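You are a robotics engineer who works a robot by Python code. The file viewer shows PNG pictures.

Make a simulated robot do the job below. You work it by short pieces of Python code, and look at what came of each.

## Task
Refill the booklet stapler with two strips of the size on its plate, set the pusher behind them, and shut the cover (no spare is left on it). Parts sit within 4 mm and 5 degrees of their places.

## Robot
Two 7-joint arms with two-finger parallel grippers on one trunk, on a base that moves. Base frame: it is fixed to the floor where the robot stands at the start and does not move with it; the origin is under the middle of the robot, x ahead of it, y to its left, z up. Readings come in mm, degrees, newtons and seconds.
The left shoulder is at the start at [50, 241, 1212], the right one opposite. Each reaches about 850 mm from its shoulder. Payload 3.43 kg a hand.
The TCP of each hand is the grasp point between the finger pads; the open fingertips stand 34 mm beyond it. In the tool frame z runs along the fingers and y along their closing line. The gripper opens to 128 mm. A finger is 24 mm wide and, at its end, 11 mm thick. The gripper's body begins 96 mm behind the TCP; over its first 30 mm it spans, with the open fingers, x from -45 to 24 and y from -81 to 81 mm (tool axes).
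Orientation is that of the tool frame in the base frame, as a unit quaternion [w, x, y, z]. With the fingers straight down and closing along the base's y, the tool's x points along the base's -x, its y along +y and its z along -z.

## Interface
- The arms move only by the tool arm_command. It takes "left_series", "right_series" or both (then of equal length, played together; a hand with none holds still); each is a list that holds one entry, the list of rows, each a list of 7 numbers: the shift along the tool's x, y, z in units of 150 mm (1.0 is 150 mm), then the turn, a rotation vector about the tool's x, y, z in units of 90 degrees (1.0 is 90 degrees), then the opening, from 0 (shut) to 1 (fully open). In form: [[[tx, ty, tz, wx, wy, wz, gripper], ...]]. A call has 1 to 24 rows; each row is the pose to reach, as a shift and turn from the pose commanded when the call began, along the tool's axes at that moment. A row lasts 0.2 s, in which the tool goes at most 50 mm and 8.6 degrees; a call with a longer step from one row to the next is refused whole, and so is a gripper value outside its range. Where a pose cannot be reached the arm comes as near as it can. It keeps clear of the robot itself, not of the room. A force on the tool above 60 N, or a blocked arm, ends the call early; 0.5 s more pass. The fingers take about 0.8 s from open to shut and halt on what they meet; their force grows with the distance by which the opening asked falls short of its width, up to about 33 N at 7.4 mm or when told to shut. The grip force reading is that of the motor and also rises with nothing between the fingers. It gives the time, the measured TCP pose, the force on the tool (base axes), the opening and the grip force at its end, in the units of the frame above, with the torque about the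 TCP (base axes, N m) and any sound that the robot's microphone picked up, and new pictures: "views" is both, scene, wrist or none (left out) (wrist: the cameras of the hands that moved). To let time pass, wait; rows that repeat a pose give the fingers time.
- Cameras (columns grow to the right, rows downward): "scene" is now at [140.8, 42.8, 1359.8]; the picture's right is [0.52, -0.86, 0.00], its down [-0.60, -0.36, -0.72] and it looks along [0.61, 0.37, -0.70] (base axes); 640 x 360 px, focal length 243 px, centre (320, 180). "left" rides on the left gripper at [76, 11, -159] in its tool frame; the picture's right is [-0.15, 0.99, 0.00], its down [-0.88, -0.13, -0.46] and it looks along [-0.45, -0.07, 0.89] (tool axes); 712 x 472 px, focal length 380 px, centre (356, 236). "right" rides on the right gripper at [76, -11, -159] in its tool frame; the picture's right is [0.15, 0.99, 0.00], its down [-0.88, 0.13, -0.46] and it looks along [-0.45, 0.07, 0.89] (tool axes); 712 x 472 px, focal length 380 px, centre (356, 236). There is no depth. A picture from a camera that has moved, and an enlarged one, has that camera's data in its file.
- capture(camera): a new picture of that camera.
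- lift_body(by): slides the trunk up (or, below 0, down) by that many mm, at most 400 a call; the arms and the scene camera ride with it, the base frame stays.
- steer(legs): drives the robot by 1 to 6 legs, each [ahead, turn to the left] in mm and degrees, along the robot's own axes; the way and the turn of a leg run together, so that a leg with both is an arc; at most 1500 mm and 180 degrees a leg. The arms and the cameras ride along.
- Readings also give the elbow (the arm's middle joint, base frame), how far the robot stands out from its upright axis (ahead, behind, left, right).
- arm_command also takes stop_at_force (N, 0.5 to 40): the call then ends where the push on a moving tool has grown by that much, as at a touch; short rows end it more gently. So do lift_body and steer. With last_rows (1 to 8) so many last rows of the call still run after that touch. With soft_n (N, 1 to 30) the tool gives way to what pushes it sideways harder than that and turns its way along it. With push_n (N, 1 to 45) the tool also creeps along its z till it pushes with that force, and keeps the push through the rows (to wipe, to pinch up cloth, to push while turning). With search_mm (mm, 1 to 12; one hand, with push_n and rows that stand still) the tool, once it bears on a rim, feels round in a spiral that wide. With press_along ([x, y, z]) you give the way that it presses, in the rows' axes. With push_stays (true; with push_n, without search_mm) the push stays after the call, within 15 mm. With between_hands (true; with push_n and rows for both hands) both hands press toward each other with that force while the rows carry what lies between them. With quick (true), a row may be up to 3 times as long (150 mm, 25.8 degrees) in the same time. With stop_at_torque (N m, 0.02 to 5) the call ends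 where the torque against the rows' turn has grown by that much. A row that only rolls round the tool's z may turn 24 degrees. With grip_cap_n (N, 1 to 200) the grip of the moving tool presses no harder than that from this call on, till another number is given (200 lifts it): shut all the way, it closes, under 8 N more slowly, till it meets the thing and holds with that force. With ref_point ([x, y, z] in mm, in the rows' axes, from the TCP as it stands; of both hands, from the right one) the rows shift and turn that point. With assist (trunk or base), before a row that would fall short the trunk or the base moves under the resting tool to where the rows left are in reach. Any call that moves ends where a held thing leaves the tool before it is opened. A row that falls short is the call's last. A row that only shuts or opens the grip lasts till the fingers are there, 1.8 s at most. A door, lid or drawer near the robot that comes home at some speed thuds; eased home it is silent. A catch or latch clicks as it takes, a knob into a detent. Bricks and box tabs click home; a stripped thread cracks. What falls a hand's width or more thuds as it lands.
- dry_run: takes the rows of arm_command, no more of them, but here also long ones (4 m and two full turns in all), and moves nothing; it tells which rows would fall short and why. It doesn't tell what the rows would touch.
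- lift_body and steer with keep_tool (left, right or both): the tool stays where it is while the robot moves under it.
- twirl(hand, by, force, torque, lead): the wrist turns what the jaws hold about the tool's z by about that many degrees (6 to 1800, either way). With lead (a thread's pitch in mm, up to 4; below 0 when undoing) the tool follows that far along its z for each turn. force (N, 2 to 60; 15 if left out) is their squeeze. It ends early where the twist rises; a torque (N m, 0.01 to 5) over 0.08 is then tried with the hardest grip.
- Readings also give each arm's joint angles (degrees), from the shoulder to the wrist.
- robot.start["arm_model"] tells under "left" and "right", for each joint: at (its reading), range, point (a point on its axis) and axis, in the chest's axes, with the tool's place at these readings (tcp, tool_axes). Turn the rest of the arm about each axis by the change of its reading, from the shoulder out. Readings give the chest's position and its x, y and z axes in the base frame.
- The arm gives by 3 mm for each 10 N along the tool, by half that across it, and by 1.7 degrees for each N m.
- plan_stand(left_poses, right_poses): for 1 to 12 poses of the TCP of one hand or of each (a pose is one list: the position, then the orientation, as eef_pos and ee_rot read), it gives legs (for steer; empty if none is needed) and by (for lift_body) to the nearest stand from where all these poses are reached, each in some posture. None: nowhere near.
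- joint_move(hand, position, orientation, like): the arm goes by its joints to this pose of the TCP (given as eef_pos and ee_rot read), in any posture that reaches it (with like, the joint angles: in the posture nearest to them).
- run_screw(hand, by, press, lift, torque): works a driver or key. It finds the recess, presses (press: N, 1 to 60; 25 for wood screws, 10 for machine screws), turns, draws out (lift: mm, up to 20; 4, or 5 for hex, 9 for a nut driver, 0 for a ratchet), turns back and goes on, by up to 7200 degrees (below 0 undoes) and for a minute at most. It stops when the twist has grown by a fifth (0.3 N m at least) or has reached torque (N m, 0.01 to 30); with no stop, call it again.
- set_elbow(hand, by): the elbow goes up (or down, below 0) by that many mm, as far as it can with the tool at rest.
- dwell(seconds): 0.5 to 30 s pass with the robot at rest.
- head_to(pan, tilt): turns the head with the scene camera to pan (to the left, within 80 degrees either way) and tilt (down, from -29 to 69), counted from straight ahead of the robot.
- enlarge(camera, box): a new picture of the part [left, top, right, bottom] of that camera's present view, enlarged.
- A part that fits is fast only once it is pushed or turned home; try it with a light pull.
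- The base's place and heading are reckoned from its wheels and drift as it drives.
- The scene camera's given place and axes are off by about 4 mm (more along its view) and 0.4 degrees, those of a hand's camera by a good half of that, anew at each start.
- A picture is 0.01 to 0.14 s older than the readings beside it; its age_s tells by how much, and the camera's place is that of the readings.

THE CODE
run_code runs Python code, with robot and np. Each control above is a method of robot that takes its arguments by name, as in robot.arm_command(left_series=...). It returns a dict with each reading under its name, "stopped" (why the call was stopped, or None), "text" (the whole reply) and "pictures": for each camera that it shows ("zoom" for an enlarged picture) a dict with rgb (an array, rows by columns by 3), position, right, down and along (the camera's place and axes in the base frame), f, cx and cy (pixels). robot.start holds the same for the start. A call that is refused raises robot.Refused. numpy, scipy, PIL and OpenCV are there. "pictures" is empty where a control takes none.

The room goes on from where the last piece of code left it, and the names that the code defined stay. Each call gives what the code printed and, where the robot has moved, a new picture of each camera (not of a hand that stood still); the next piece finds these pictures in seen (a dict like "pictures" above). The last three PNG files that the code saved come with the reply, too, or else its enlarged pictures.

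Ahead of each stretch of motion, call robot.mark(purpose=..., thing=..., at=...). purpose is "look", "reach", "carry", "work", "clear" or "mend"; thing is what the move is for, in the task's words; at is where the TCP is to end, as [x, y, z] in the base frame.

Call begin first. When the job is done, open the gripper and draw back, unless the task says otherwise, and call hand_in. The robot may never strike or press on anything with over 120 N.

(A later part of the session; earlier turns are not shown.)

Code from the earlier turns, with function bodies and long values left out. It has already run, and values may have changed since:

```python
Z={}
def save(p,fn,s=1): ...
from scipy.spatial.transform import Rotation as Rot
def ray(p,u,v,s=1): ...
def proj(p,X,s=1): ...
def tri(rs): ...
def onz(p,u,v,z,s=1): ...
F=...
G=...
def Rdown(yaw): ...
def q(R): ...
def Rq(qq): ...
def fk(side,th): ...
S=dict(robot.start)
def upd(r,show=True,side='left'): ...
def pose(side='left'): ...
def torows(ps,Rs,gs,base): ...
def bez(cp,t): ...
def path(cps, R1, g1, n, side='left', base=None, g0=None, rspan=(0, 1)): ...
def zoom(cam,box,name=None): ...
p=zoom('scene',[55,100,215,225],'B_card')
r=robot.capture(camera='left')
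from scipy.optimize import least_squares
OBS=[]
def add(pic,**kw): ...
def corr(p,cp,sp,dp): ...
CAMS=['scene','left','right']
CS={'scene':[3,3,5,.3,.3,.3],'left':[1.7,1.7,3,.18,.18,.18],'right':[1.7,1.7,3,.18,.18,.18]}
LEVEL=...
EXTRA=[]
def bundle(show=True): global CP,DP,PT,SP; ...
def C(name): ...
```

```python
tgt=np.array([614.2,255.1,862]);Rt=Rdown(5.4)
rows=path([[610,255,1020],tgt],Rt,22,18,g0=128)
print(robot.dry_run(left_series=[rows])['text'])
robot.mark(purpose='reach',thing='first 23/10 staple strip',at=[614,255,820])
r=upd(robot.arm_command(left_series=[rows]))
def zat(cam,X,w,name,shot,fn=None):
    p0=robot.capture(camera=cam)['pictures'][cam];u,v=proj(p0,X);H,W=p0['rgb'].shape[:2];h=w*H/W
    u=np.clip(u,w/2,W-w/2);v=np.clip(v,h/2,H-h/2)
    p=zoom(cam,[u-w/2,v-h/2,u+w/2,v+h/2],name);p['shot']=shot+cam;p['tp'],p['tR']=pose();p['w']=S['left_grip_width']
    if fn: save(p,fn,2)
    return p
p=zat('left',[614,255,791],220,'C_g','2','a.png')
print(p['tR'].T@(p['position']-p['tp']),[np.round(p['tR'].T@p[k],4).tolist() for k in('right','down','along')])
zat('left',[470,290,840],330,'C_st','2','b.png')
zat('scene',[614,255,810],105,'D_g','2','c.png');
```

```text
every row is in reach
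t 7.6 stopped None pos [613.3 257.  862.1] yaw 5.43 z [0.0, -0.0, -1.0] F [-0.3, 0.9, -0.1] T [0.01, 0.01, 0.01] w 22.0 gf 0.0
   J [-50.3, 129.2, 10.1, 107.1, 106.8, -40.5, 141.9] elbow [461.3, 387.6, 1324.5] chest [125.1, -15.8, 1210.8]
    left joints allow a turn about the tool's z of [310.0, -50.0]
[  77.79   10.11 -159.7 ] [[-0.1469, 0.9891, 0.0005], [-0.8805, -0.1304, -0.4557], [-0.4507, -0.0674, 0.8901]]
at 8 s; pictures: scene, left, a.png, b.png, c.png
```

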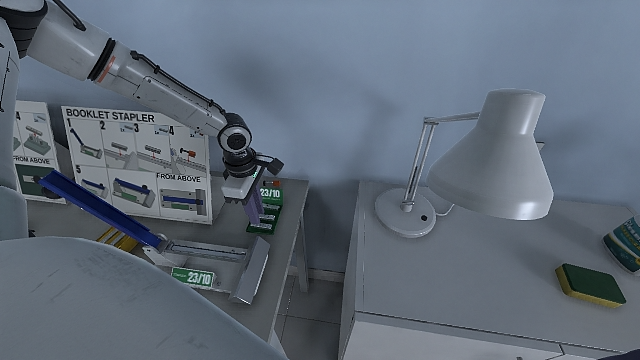

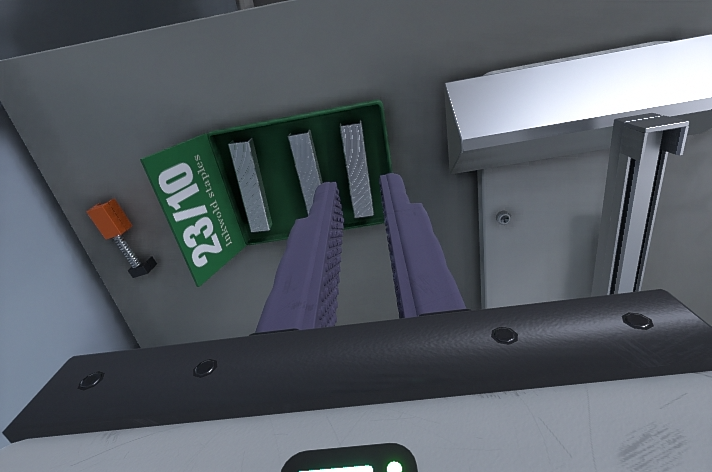

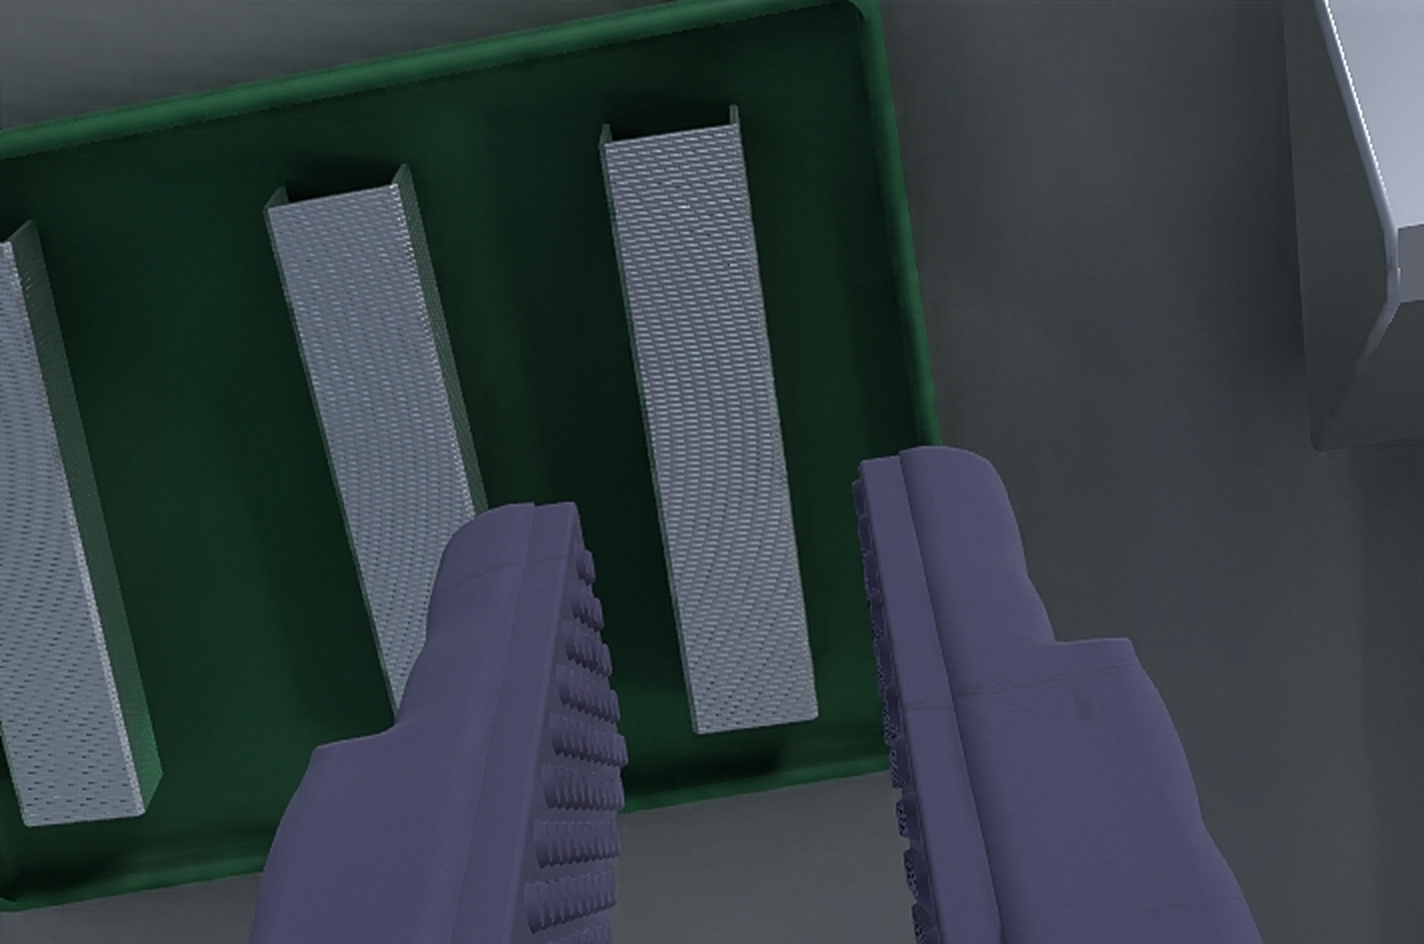

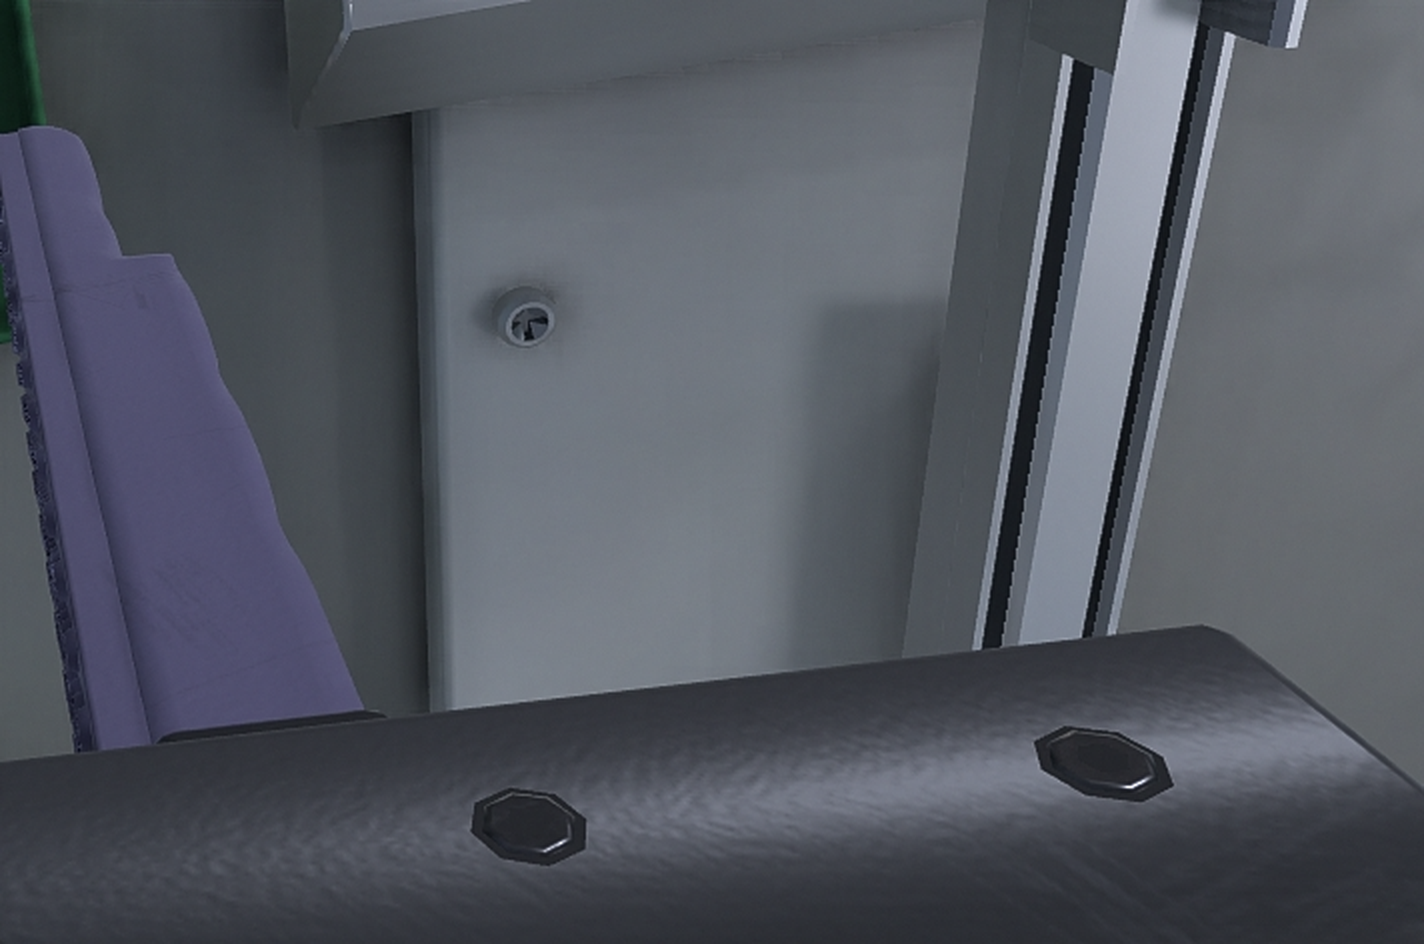

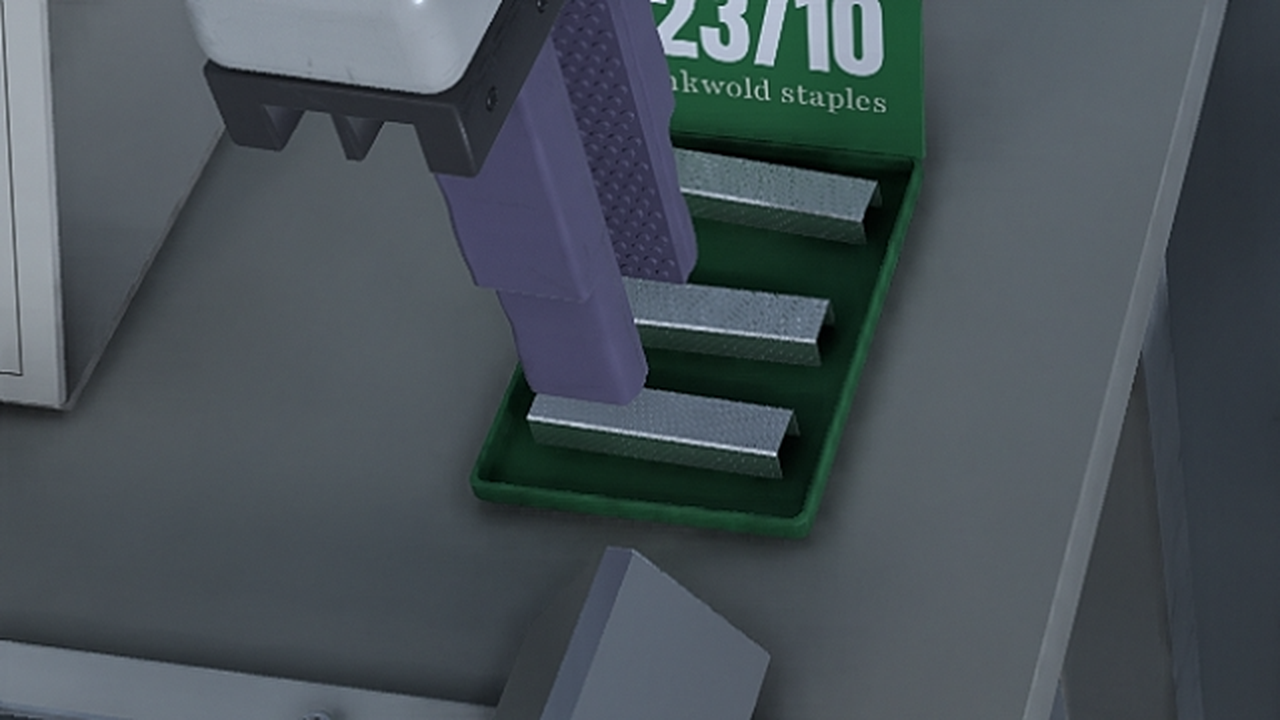

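```python
zat('left',[486,228,855],125,'C_nose','2','a.png')
zat('left',[760,280,800],200,'C_pu','2','b.png')
zat('scene',[486,228,855],60,'D_nose','2','c.png');
for k in ('scene',): print(Z['D_g']['position'],Z['B_g']['position'],Z['D_g']['along'].tolist(),Z['B_g']['along'].tolist())
```

```text
[ 272.5  -13.  1358.9] [ 272.6  -13.3 1358.8] [0.6889, 0.1922, -0.6989] [0.6883, 0.1926, -0.6994]
at 8 s; pictures: a.png, b.png, c.png
```

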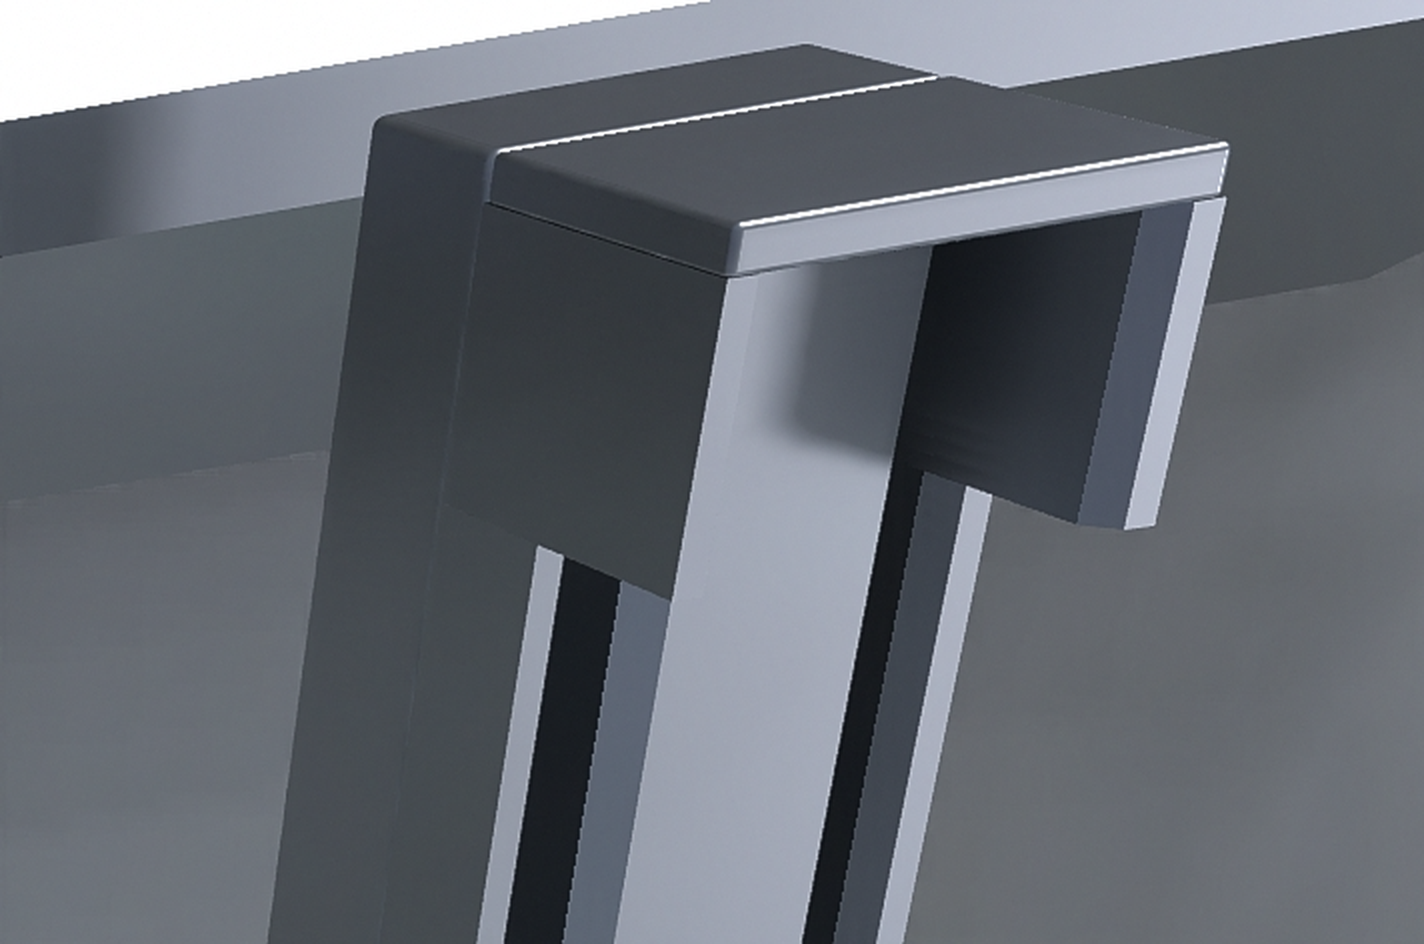

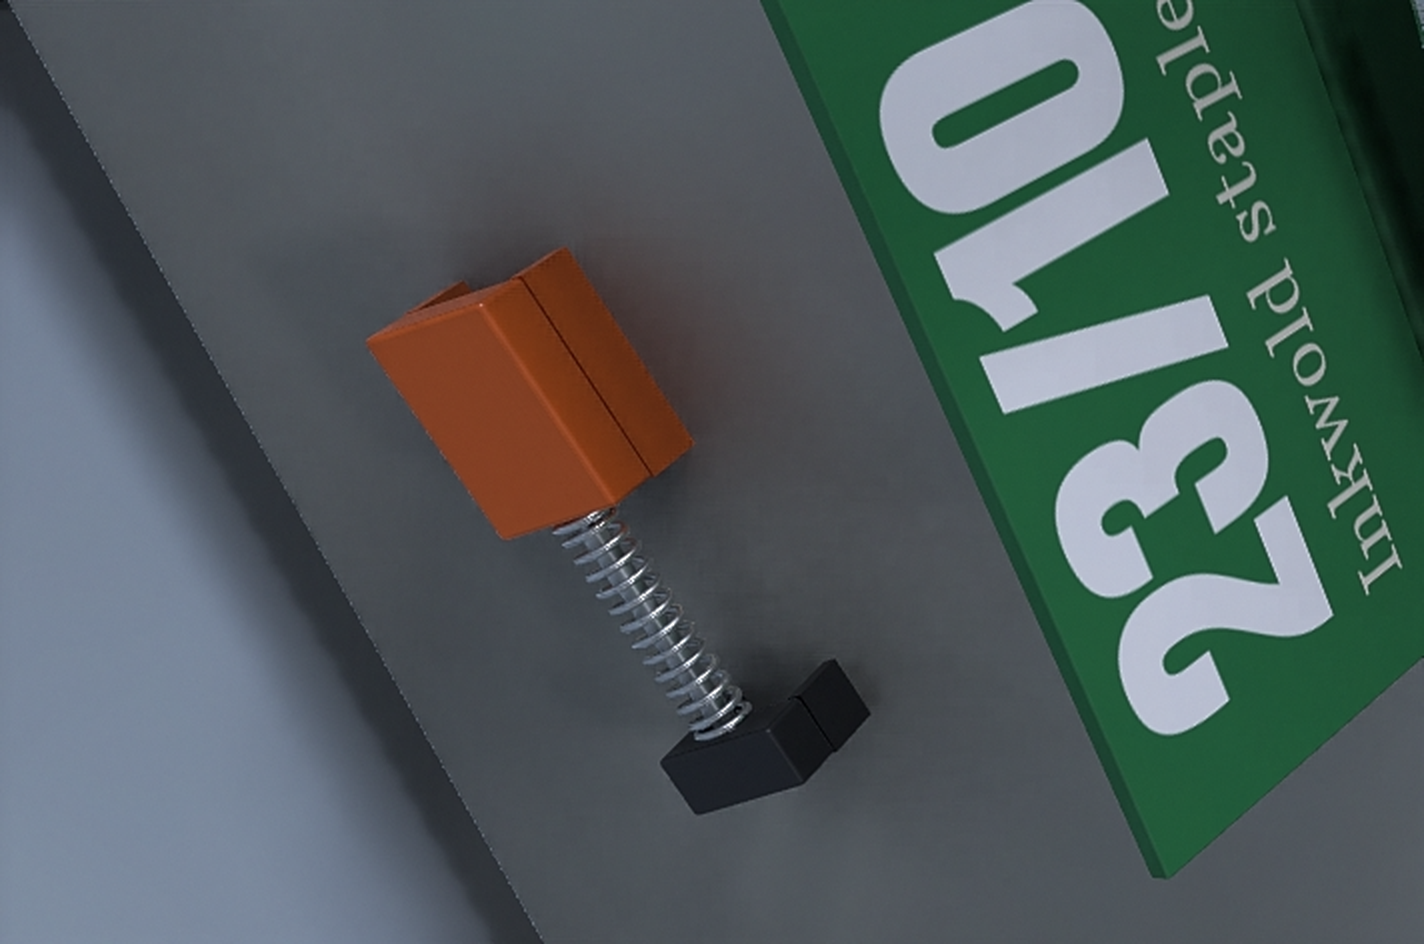

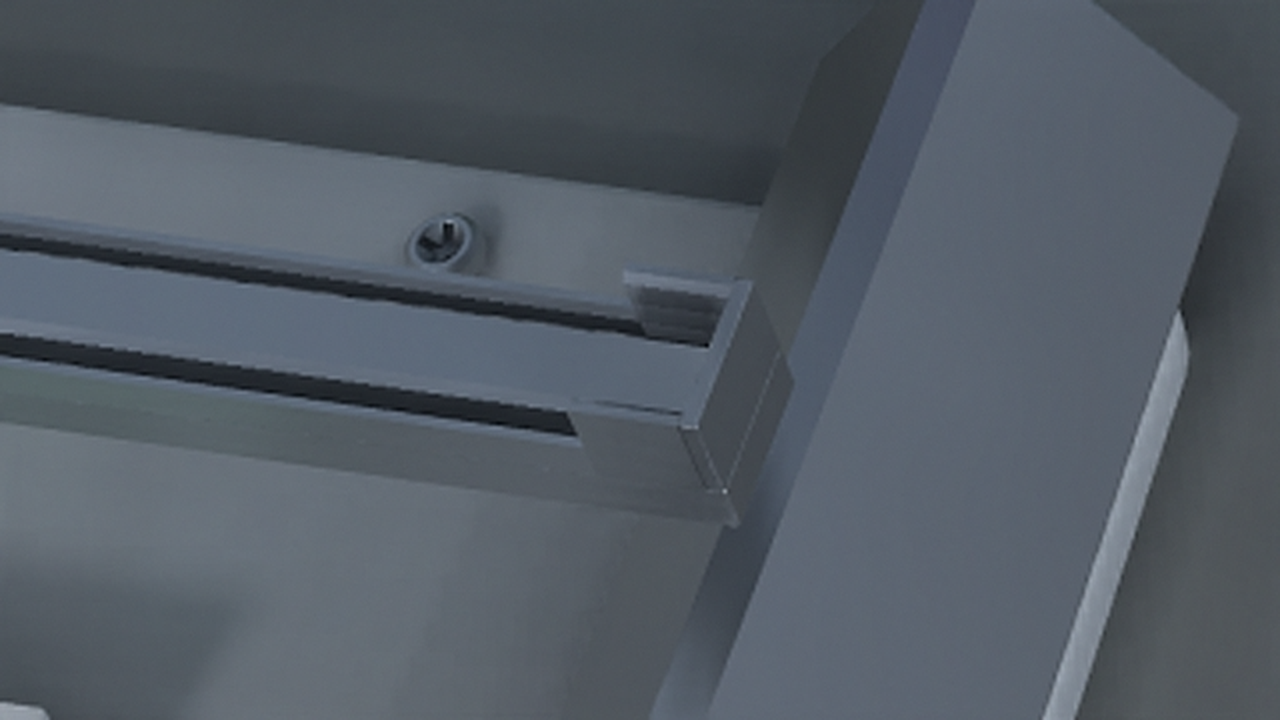

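```python
add('C_g',s1FR=(600,144),s1NR=(741,123),s1FL=(695,735),s1NL=(819,718),s2FR=(263,208),s2NR=(397,184),s3FL=(23,827),s3NL=(144,815),s1b=(737,104))
add('C_st',screw3=(529,323))
add('C_nose',noseF=(735,222),noseN=(1232,141),noseFb=(671,601),noseNb=(1156,526))
add('C_pu',oFR=(366,342),oNR=(483,303),oFL=(502,542),oNL=(614,506),oNRb=(567,248),kFR=(660,763),kFL=(696,816),kNLb=(872,713),lidL=(1153,878))
add('D_nose',noseN=(696,429),noseF=(753,282),noseFb=(622,270),noseNb=(567,412),screw3=(439,241))
add('D_g',s1NL=(526,418),s1NR=(776,457),s1FR=(793,410),s2NR=(816,342),s2FR=(830,300),s3NR=(862,219),s3FR=(878,182),s1b=(780,478))
OBS[:]=[o for o in OBS if not(o[0] in('oNR','oNL') and o[1]=='A_g')]
LEVEL+= [['oFL','oFR','oNL','oNR','kFL','kFR'],['noseF','noseN','noseFb','noseNb']]
bundle()
# nominal camera in tool frame
Ac=np.array([[-0.1459,0.9893,0.0],[-0.8807,-0.1299,-0.4556],[-0.4507,-0.0665,0.8902]]).T
def toolcam(name,o=(76.5,11,-159.5)):
    p=dict(Z[name],position=np.array(o,float),right=Ac[:,0],down=Ac[:,1],along=Ac[:,2],shot='t');return corr(p,CP['left'],np.zeros(6),DP)
for uv in [(574,503),(862,461),(534,505),(899,455)]: print(onz(toolcam('C_g'),*uv,34,2))
```

```text
rms 0.6486708076215723 max 3.558104735636614
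  big ('oNR', 'B_g', (793, 87)) [-3.56  0.52]
  big ('noseFb', 'D_nose', (622, 270)) [ 2.57 -2.66]
scene [ 0.28 -0.36 -0.65  0.04  0.11  0.35] [1.03 1.45 1.59 0.07 0.09 0.1 ]
left [-0.86  0.94  0.88  0.14 -0.22 -0.06] [0.58 0.92 1.67 0.07 0.09 0.11]
right [-0.56  1.49  3.79 -0.07 -0.05  0.09] [1.13 1.27 1.82 0.09 0.1  0.11]
drift [-1.15 -0.75  0.08]
0left [-0.06 -0.07 -0.06 -0.01  0.01 -0.  ]
0right [ 0.04 -0.01 -0.01  0.   -0.   -0.  ]
0scene [0.   0.06 0.03 0.03 0.   0.  ]
1left [ 0.04  0.03  0.05  0.02 -0.01  0.  ]
1scene [-0.14 -0.02  0.03  0.    0.    0.01]
2left [-0.01  0.04  0.01  0.01 -0.01 -0.  ]
2scene [ 0.12 -0.04 -0.05 -0.03  0.01 -0.02]
kFL [781.04 322.12 792.22] [0.77 0.64 2.05]
kFR [782.73 315.83 792.19] [0.78 0.64 2.05]
kNLb [768.44 318.78 778.82] [0.79 0.67 2.12]
lidL [715.45 306.19 831.03] [0.63 0.53 1.98]
lidR [725.21 226.99 831.56] [0.75 0.53 2.04]
noseF [495.7  217.29 862.61] [0.34 0.39 1.88]
noseFb [493.92 231.3  862.46] [0.34 0.39 1.88]
noseN [479.08 215.28 862.74] [0.35 0.4  1.88]
noseNb [477.19 229.2  862.8 ] [0.35 0.4  1.88]
oFL [789.61 290.36 792.24] [0.79 0.63 2.05]
oFR [795.04 269.32 792.22] [0.8  0.63 2.05]
oNL [777.61 287.06 792.21] [0.77 0.63 2.05]
oNR [782.78 265.93 792.24] [0.78 0.62 2.05]
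oNRb [782.53 265.82 779.06] [0.93 0.65 2.19]
pBL [412.81 392.01 791.7 ] [0.45 0.51 1.95]
pBR [425.24 289.16 791.7 ] [0.36 0.45 1.94]
pTL [439.17 395.23 811.39] [0.43 0.47 1.93]
pTR [451.95 292.3  811.38] [0.34 0.41 1.93]
pin [440.2  431.51 867.49] [0.48 0.48 1.9 ]
s1FL [618.93 283.58 790.61] [0.41 0.4  1.97]
s1FR [624.49 223.71 790.71] [0.43 0.4  1.97]
s1NL [606.34 282.32 790.73] [0.38 0.39 1.97]
s1NR [611.67 222.42 790.79] [0.42 0.39 1.97]
s1b [611.75 222.41 782.02] [0.42 0.39 1.97]
s2FL [648.34 287.45 790.69] [0.48 0.44 1.97]
s2FR [656.17 227.9  790.7 ] [0.48 0.42 1.97]
s2NL [636.06 285.92 790.7 ] [0.46 0.43 1.97]
s2NR [643.59 226.26 790.73] [0.46 0.41 1.97]
s3FL [689.86 290.58 790.67] [0.53 0.46 1.97]
s3FR [693.12 230.52 790.71] [0.55 0.47 1.97]
s3NL [677.12 289.72 790.68] [0.5  0.45 1.97]
s3NR [680.75 229.68 790.68] [0.54 0.46 1.97]
s3b [680.09 229.71 782.53] [1.27 0.83 2.47]
screw1 [437.61 277.53 794.86] [0.35 0.43 1.94]
screw2 [417.5  442.93 794.87] [0.5  0.54 1.94]
screw3 [521.11 287.7  794.92] [0.32 0.37 1.93]
stopFF [472.42 395.53 859.42] [0.4  0.42 1.93]
stopNF [459.23 393.94 859.48] [0.39 0.43 1.91]
[ 11.71 -11.05  34.  ]
[11.83 12.78 34.  ]
[ 12.02 -14.33  34.  ]
[11.9  15.82 34.  ]
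at 8 s; pictures: none, as the robot has not moved
```

```python
p=zat('scene',[614,250,828],50,'D_f','2','a.png')
# stapler frame: origin nose outer top centre, u toward hinge, v toward +x
def sframe():
    global O,U,V
    O=(PT['noseF']+PT['noseN'])/2;b=(PT['stopFF']+PT['stopNF'])/2
    U=b-O;U[2]=0;print('len',np.linalg.norm(U));U/=np.linalg.norm(U);V=np.array([U[1],-U[0],0]);print(O,U.tolist(),np.degrees(np.arctan2(-U[0],U[1])))
sframe()
def st(X): return np.array([(X-O)@U,(X-O)@V,X[2]])
def sw(u,v,z): return np.array([*(O+u*U+v*V)[:2],z])
def onpl(p,uv,P0,n):
    o,d=ray(p,*uv,2);return o+d*((P0-o)@n)/(d@n)
c=C('C_nose');ub=st(PT['noseFb'])[0];print(ub,st(PT['noseFb']),st(PT['noseNb']),st(PT['noseF']),st(PT['pin']))
for n,uv in dict(wallFo=(538,545),wallNo=(992,494),noseNin=(1124,530),noseNch=(1078,524)).items(): print(n,st(onpl(c,uv,sw(ub,0,0),U)))
for n,uv in dict(plateback=(727,277),floor=(488,203),bottom=(375,120)).items(): print(n,st(onpl(c,uv,sw(0,8.4,0),V)))
for n,uv in dict(wallFo=(477,943),wallFi=(504,943),railFch=(564,943),railF=(617,943),railN=(803,943),wallNch=(833,943),wallNi=(877,943),wallNo=(904,943)).items():
    print(n,[st(onz(c,*uv,z,2))[1:] for z in (850,852,853,854,855,856,857)])
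c=C('D_nose')
for n,uv in dict(railF=(0,249),railN=(0,317),railNch=(0,333),wallNi=(0,354),wallNo=(0,362),wallFo=(0,213)).items():
    print(n,[st(onz(c,*uv,z,2))[1:] for z in (850,852,853,854,855,856,857)])
for uv in [(574,503),(862,461),(534,505),(899,455)]:
    print([ (z,proj(C('D_f'),onz(C('C_g'),*uv,z,2),2)) for z in (826,828,830)])
```

```text
len 179.7504027859773
[487.39 216.28 862.67] [-0.11996604892830655, 0.9927779948732401, 0.0] 6.890143171354107
14.128069084069955 [ 14.13   8.28 862.46] [ 14.05  -8.58 862.8 ] [ -0.     8.37 862.61] [219.33 -21.03 867.49]
wallFo [ 14.13   8.33 854.65]
wallNo [ 14.13  -6.87 856.98]
noseNin [ 14.13  -7.6  862.64]
noseNch [ 14.13  -6.9  861.35]
plateback [  1.95   8.4  862.69]
floor [  2.     8.4  848.89]
bottom [  0.19   8.4  841.18]
wallFo [array([  5.28, 850.  ]), array([  6.6, 852. ]), array([  7.26, 853.  ]), array([  7.93, 854.  ]), array([  8.59, 855.  ]), array([  9.25, 856.  ]), array([  9.91, 857.  ])]
wallFi [array([  4.17, 850.  ]), array([  5.51, 852.  ]), array([  6.17, 853.  ]), array([  6.84, 854.  ]), array([  7.51, 855.  ]), array([  8.18, 856.  ]), array([  8.85, 857.  ])]
railFch [array([  1.7, 850. ]), array([  3.07, 852.  ]), array([  3.75, 853.  ]), array([  4.44, 854.  ]), array([  5.12, 855.  ]), array([  5.8, 856. ]), array([  6.49, 857.  ])]
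railF [array([ -0.47, 850.  ]), array([  0.92, 852.  ]), array([  1.62, 853.  ]), array([  2.31, 854.  ]), array([  3.01, 855.  ]), array([  3.7, 856. ]), array([  4.4, 857. ])]
railN [array([ -8.11, 850.  ]), array([ -6.63, 852.  ]), array([ -5.89, 853.  ]), array([ -5.14, 854.  ]), array([ -4.4, 855. ]), array([ -3.66, 856.  ]), array([ -2.92, 857.  ])]
wallNch [array([ -9.34, 850.  ]), array([ -7.84, 852.  ]), array([ -7.09, 853.  ]), array([ -6.35, 854.  ]), array([ -5.6, 855. ]), array([ -4.85, 856.  ]), array([ -4.1, 857. ])]
wallNi [array([-11.14, 850.  ]), array([ -9.63, 852.  ]), array([ -8.87, 853.  ]), array([ -8.11, 854.  ]), array([ -7.35, 855.  ]), array([ -6.59, 856.  ]), array([ -5.84, 857.  ])]
wallNo [array([-12.25, 850.  ]), array([-10.72, 852.  ]), array([ -9.96, 853.  ]), array([ -9.19, 854.  ]), array([ -8.43, 855.  ]), array([ -7.66, 856.  ]), array([ -6.9, 857. ])]
railF [array([  6.75, 850.  ]), array([  5.78, 852.  ]), array([  5.29, 853.  ]), array([  4.81, 854.  ]), array([  4.32, 855.  ]), array([  3.84, 856.  ]), array([  3.35, 857.  ])]
railN [array([ -0.84, 850.  ]), array([ -1.79, 852.  ]), array([ -2.26, 853.  ]), array([ -2.73, 854.  ]), array([ -3.2, 855. ]), array([ -3.67, 856.  ]), array([ -4.14, 857.  ])]
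railNch [array([ -2.61, 850.  ]), array([ -3.54, 852.  ]), array([ -4.01, 853.  ]), array([ -4.48, 854.  ]), array([ -4.95, 855.  ]), array([ -5.41, 856.  ]), array([ -5.88, 857.  ])]
wallNi [array([ -4.91, 850.  ]), array([ -5.84, 852.  ]), array([ -6.3, 853. ]), array([ -6.76, 854.  ]), array([ -7.23, 855.  ]), array([ -7.69, 856.  ]), array([ -8.15, 857.  ])]
wallNo [array([ -5.78, 850.  ]), array([ -6.71, 852.  ]), array([ -7.17, 853.  ]), array([ -7.63, 854.  ]), array([ -8.09, 855.  ]), array([ -8.55, 856.  ]), array([ -9.01, 857.  ])]
wallFo [array([ 10.84, 850.  ]), array([  9.85, 852.  ]), array([  9.35, 853.  ]), array([  8.86, 854.  ]), array([  8.37, 855.  ]), array([  7.87, 856.  ]), array([  7.38, 857.  ])]
[(826, array([714.96, 300.68])), (828, array([717.07, 291.62])), (830, array([719.19, 282.53]))]
[(826, array([638.45, 483.25])), (828, array([641.23, 472.5 ])), (830, array([644.02, 461.7 ]))]
[(826, array([728.12, 276.66])), (828, array([730.12, 267.83])), (830, array([732.14, 258.94]))]
[(826, array([628.88, 507.28])), (828, array([631.74, 496.3 ])), (830, array([634.62, 485.27]))]
at 8 s; pictures: a.png
```

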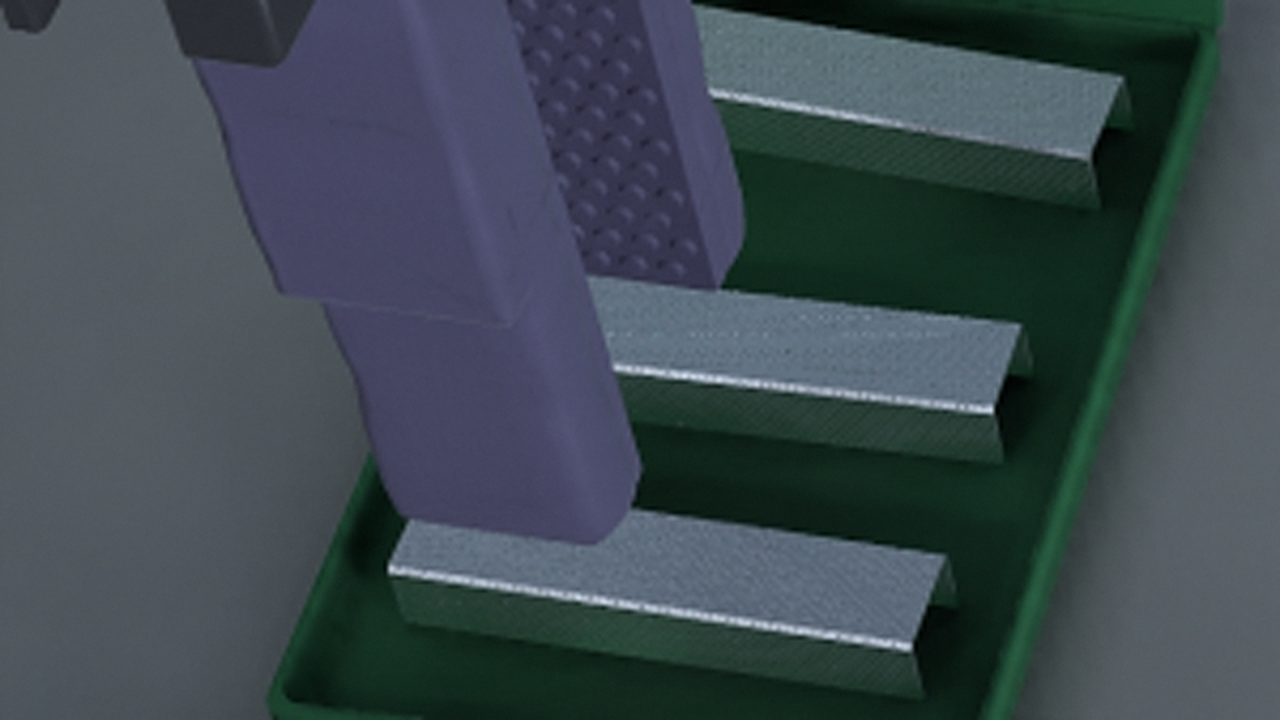

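```python
c=C('C_g');Ag=lambda p:np.stack([p['right'],p['down'],p['along']],1)
Rtool=lambda p:Rot.from_matrix(Ag(p)@Ac.T).as_matrix()
R0=Rtool(Z['C_g'])
m=(onz(c,574,503,828.4,2)+onz(c,862,461,828.4,2))/2
tcp0=m-R0@[12,0,34];OC=R0.T@(Z['C_g']['position']-tcp0);print(tcp0,OC,R0)
def vpose(p=None):
    p=p or robot.capture(camera='left')['pictures']['left'];R=Rtool(p);return p['position']-R@OC,R
yawof=lambda R:np.degrees(np.arctan2(R[0,0],-R[1,0]))
def strip(i):
    c=np.mean([PT[f's{i}{k}'] for k in('NL','NR','FL','FR')],0);d=PT[f's{i}NR']+PT[f's{i}FR']-PT[f's{i}NL']-PT[f's{i}FL'];return c,np.degrees(np.arctan2(d[0],-d[1])),np.linalg.norm(d)/2
print(strip(1),strip(2))
def go(cps,R1,g,n,extra=0,g0=None,rspan=(0,1),**kw):
    rows=path(cps,R1,g,n,base=vpose(),g0=g0,rspan=rspan);rows+=[rows[-1]]*extra
    r=upd(robot.arm_command(left_series=[rows],**kw));p,R=vpose();print('   vpose',p,'yaw %.2f'%yawof(R),np.round(R[:,2],4).tolist(),'err',p-cps[-1],'st',st(p));return r
c1,y1,_=strip(1);tgt=c1+[0,0,34-4.2]
go([tgt],Rdown(y1),22,5)
zat('left',c1,200,'E_g','3','a.png');zat('scene',c1+[0,0,10],55,'F_g','3','b.png');
```

```text
[613.61 256.01 862.4 ] [  76.77   10.17 -159.41] [[ 0.09 -1.    0.  ]
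 [-1.   -0.09  0.  ]
 [-0.   -0.   -1.  ]]
(array([615.36, 253.01, 790.71]), np.float64(5.1962074081761), np.float64(60.13259981875816)) (array([646.04, 256.88, 790.7 ]), np.float64(7.341474503172695), np.float64(60.094279586329606))
t 9.2 stopped None pos [614.2 250.6 821.2] yaw 5.27 z [0.0015, -0.0013, -1.0] F [-0.2, -0.4, -0.1] T [0.0, -0.01, -0.01] w 22.0 gf 0.0
   J [-59.8, 131.7, 12.7, 103.4, 104.9, -35.0, 144.2] elbow [483.3, 371.9, 1299.3] chest [125.1, -15.8, 1210.8]
    left joints allow a turn about the tool's z of [320.0, -40.0]
   vpose [614.07 251.8  821.  ] yaw 5.36 [0.0014, 0.0001, -1.0] err [-1.28 -1.21  0.49] st [ 20.07 130.03 821.  ]
at 9 s; pictures: scene, left, a.png, b.png
```

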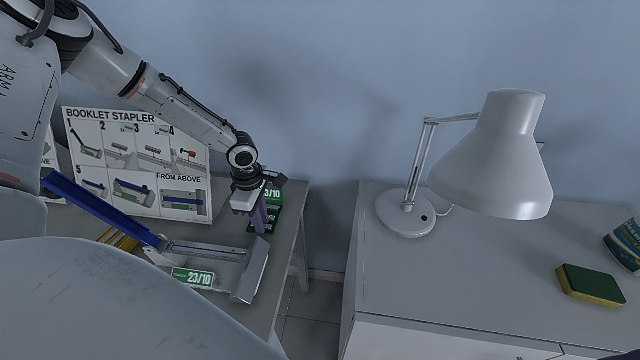

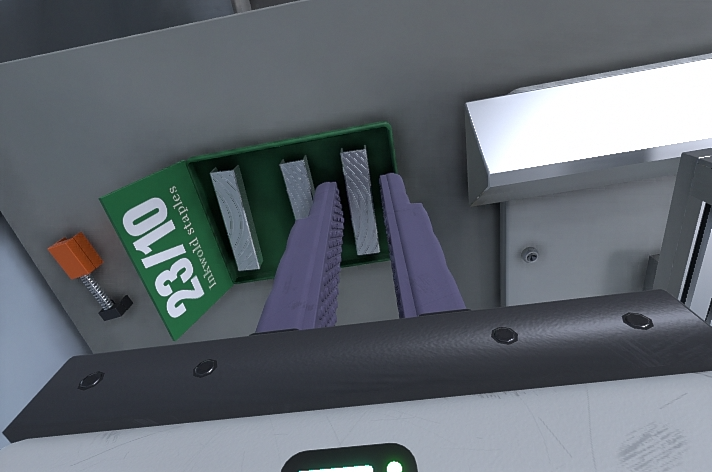

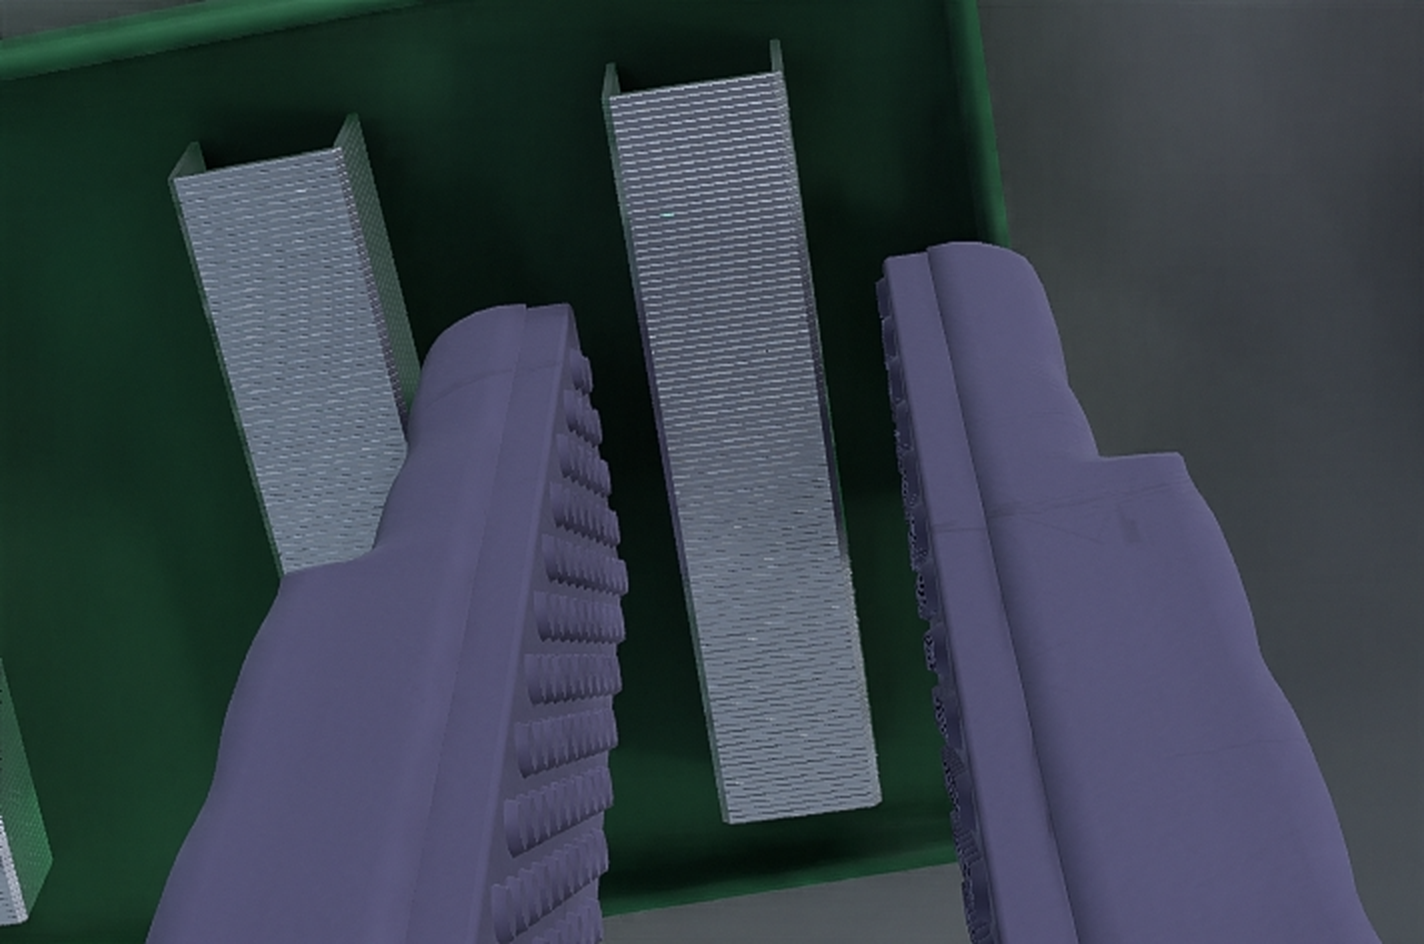

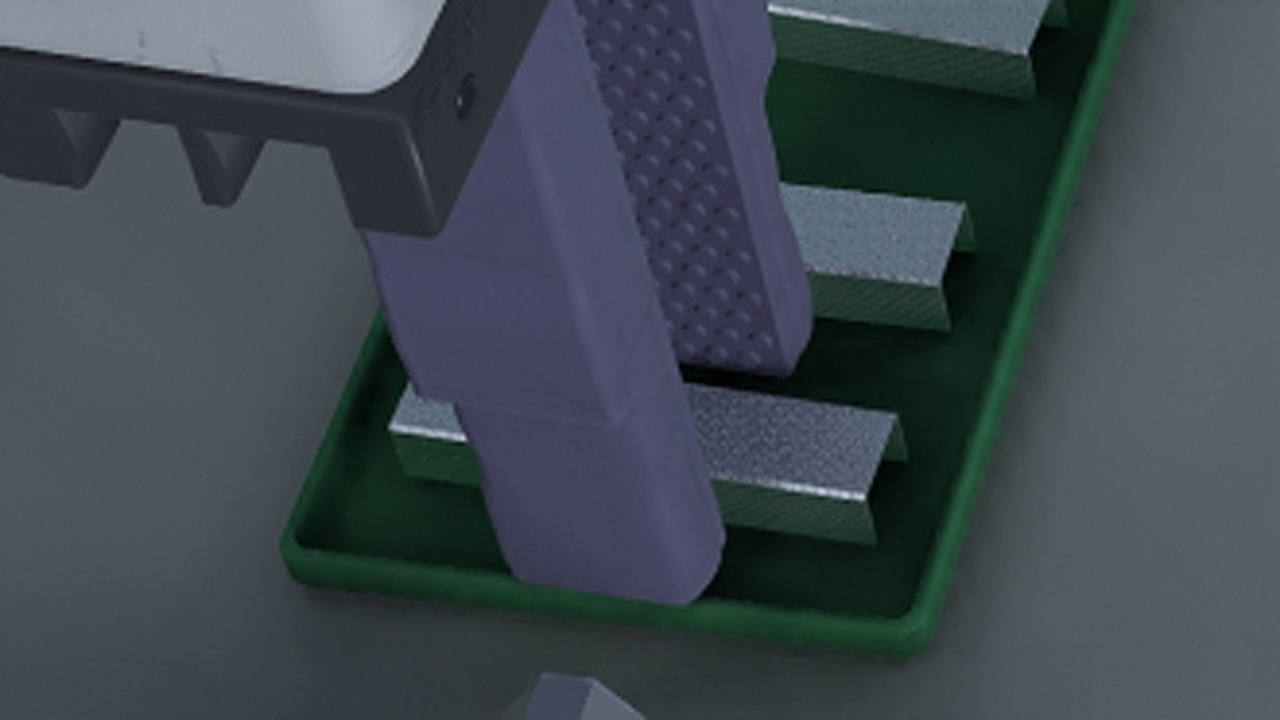

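```python
add('E_g',s1FR=(603,99),s1NR=(785,71),s1FL=(723,826),s1NL=(883,805),s2FR=(170,180),s2NR=(342,148),s1b=(779,38),f3=(570,304))
add('F_g',s1NL=(388,429),s1NR=(867,498),s1FR=(899,413),s2NR=(941,285),s2FR=(967,202),s1b=(876,545),s3NR=(1030,52),f3=(790,377))
add('C_g',f2=(574,503));add('D_f',f2=(718,289))
bundle(['s1','f','nose','stop'])
p,R=vpose();print(p,R.T@(PT['f3']-p),R.T@(strip(1)[0]-p))
```

```text
rms 0.6819462421246919 max 3.529509831201599
  big ('oNR', 'B_g', (793, 87)) [-3.53  0.53]
  big ('noseFb', 'D_nose', (622, 270)) [ 2.49 -2.73]
  big ('noseNb', 'D_nose', (567, 412)) [-2.31  0.12]
scene [ 0.43  0.11 -1.51  0.05  0.11  0.35] [1.02 1.42 1.53 0.07 0.09 0.1 ]
left [-1.42  0.57  0.29  0.13 -0.17 -0.05] [0.56 0.89 1.63 0.07 0.08 0.1 ]
right [-0.98  1.2   3.13 -0.07 -0.06  0.09] [1.12 1.24 1.77 0.09 0.1  0.11]
drift [-1.39 -0.59  0.09]
0left [-0.07 -0.07 -0.06 -0.02  0.02 -0.  ]
0right [ 0.03 -0.02 -0.01 -0.   -0.   -0.01]
0scene [ 0.01  0.08  0.04  0.04 -0.    0.  ]
1left [ 0.05  0.04  0.03  0.02 -0.    0.01]
1scene [-0.15 -0.01  0.05  0.01 -0.    0.01]
2left [-0.51  0.46 -0.13  0.03  0.02  0.01]
2scene [ 0.12 -0.03 -0.04 -0.02  0.   -0.01]
3left [ 0.54 -0.37  0.16 -0.01 -0.03 -0.02]
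3scene [-0.01 -0.04 -0.06 -0.02  0.01 -0.01]
f2 [626.39 245.3  828.19] [0.44 0.42 1.91]
f3 [628.11 240.29 786.49] [0.42 0.42 1.93]
noseF [495.16 217.24 862.52] [0.34 0.39 1.82]
noseFb [493.37 231.29 862.38] [0.34 0.39 1.82]
noseN [478.5  215.22 862.68] [0.35 0.4  1.82]
noseNb [476.59 229.18 862.74] [0.35 0.4  1.82]
s1FL [618.76 283.73 790.33] [0.39 0.39 1.88]
s1FR [624.25 223.78 790.43] [0.41 0.39 1.88]
s1NL [605.93 282.44 790.47] [0.37 0.38 1.88]
s1NR [611.36 222.45 790.63] [0.4  0.38 1.88]
s1b [611.5  222.46 781.42] [0.4  0.38 1.89]
stopFF [471.83 395.68 859.38] [0.4  0.42 1.87]
stopNF [458.62 394.07 859.43] [0.4  0.43 1.84]
[614.07 251.8  821.  ] [ 12.77 -12.85  34.53] [-1.2  -1.07 30.54]
at 9 s; pictures: none, as the robot has not moved
```

```python
r=upd(robot.arm_command(left_series=[[[0,0,0,0,0,0,0]]],grip_cap_n=8))
zat('left',c1,200,'G_g','4','a.png');zat('scene',c1+[0,0,10],55,'H_g','4','b.png');
```

```text
t 10.6 stopped None pos [615.6 251.7 820.1] yaw 5.27 z [0.0015, -0.0013, -1.0] F [-0.7, 0.3, -0.3] T [-0.01, -0.01, 0.01] w 12.8 gf 9.6
   J [-59.8, 131.6, 12.6, 103.4, 104.9, -35.0, 144.1] elbow [482.5, 370.0, 1299.4] chest [125.2, -15.8, 1210.8]
    left_mean force [0.01, -0.12, 0.12]
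    right_mean force [0.15, -0.05, -0.03]
    left joints allow a turn about the tool's z of [320.0, -40.0]
at 11 s; pictures: scene, left, a.png, b.png
```

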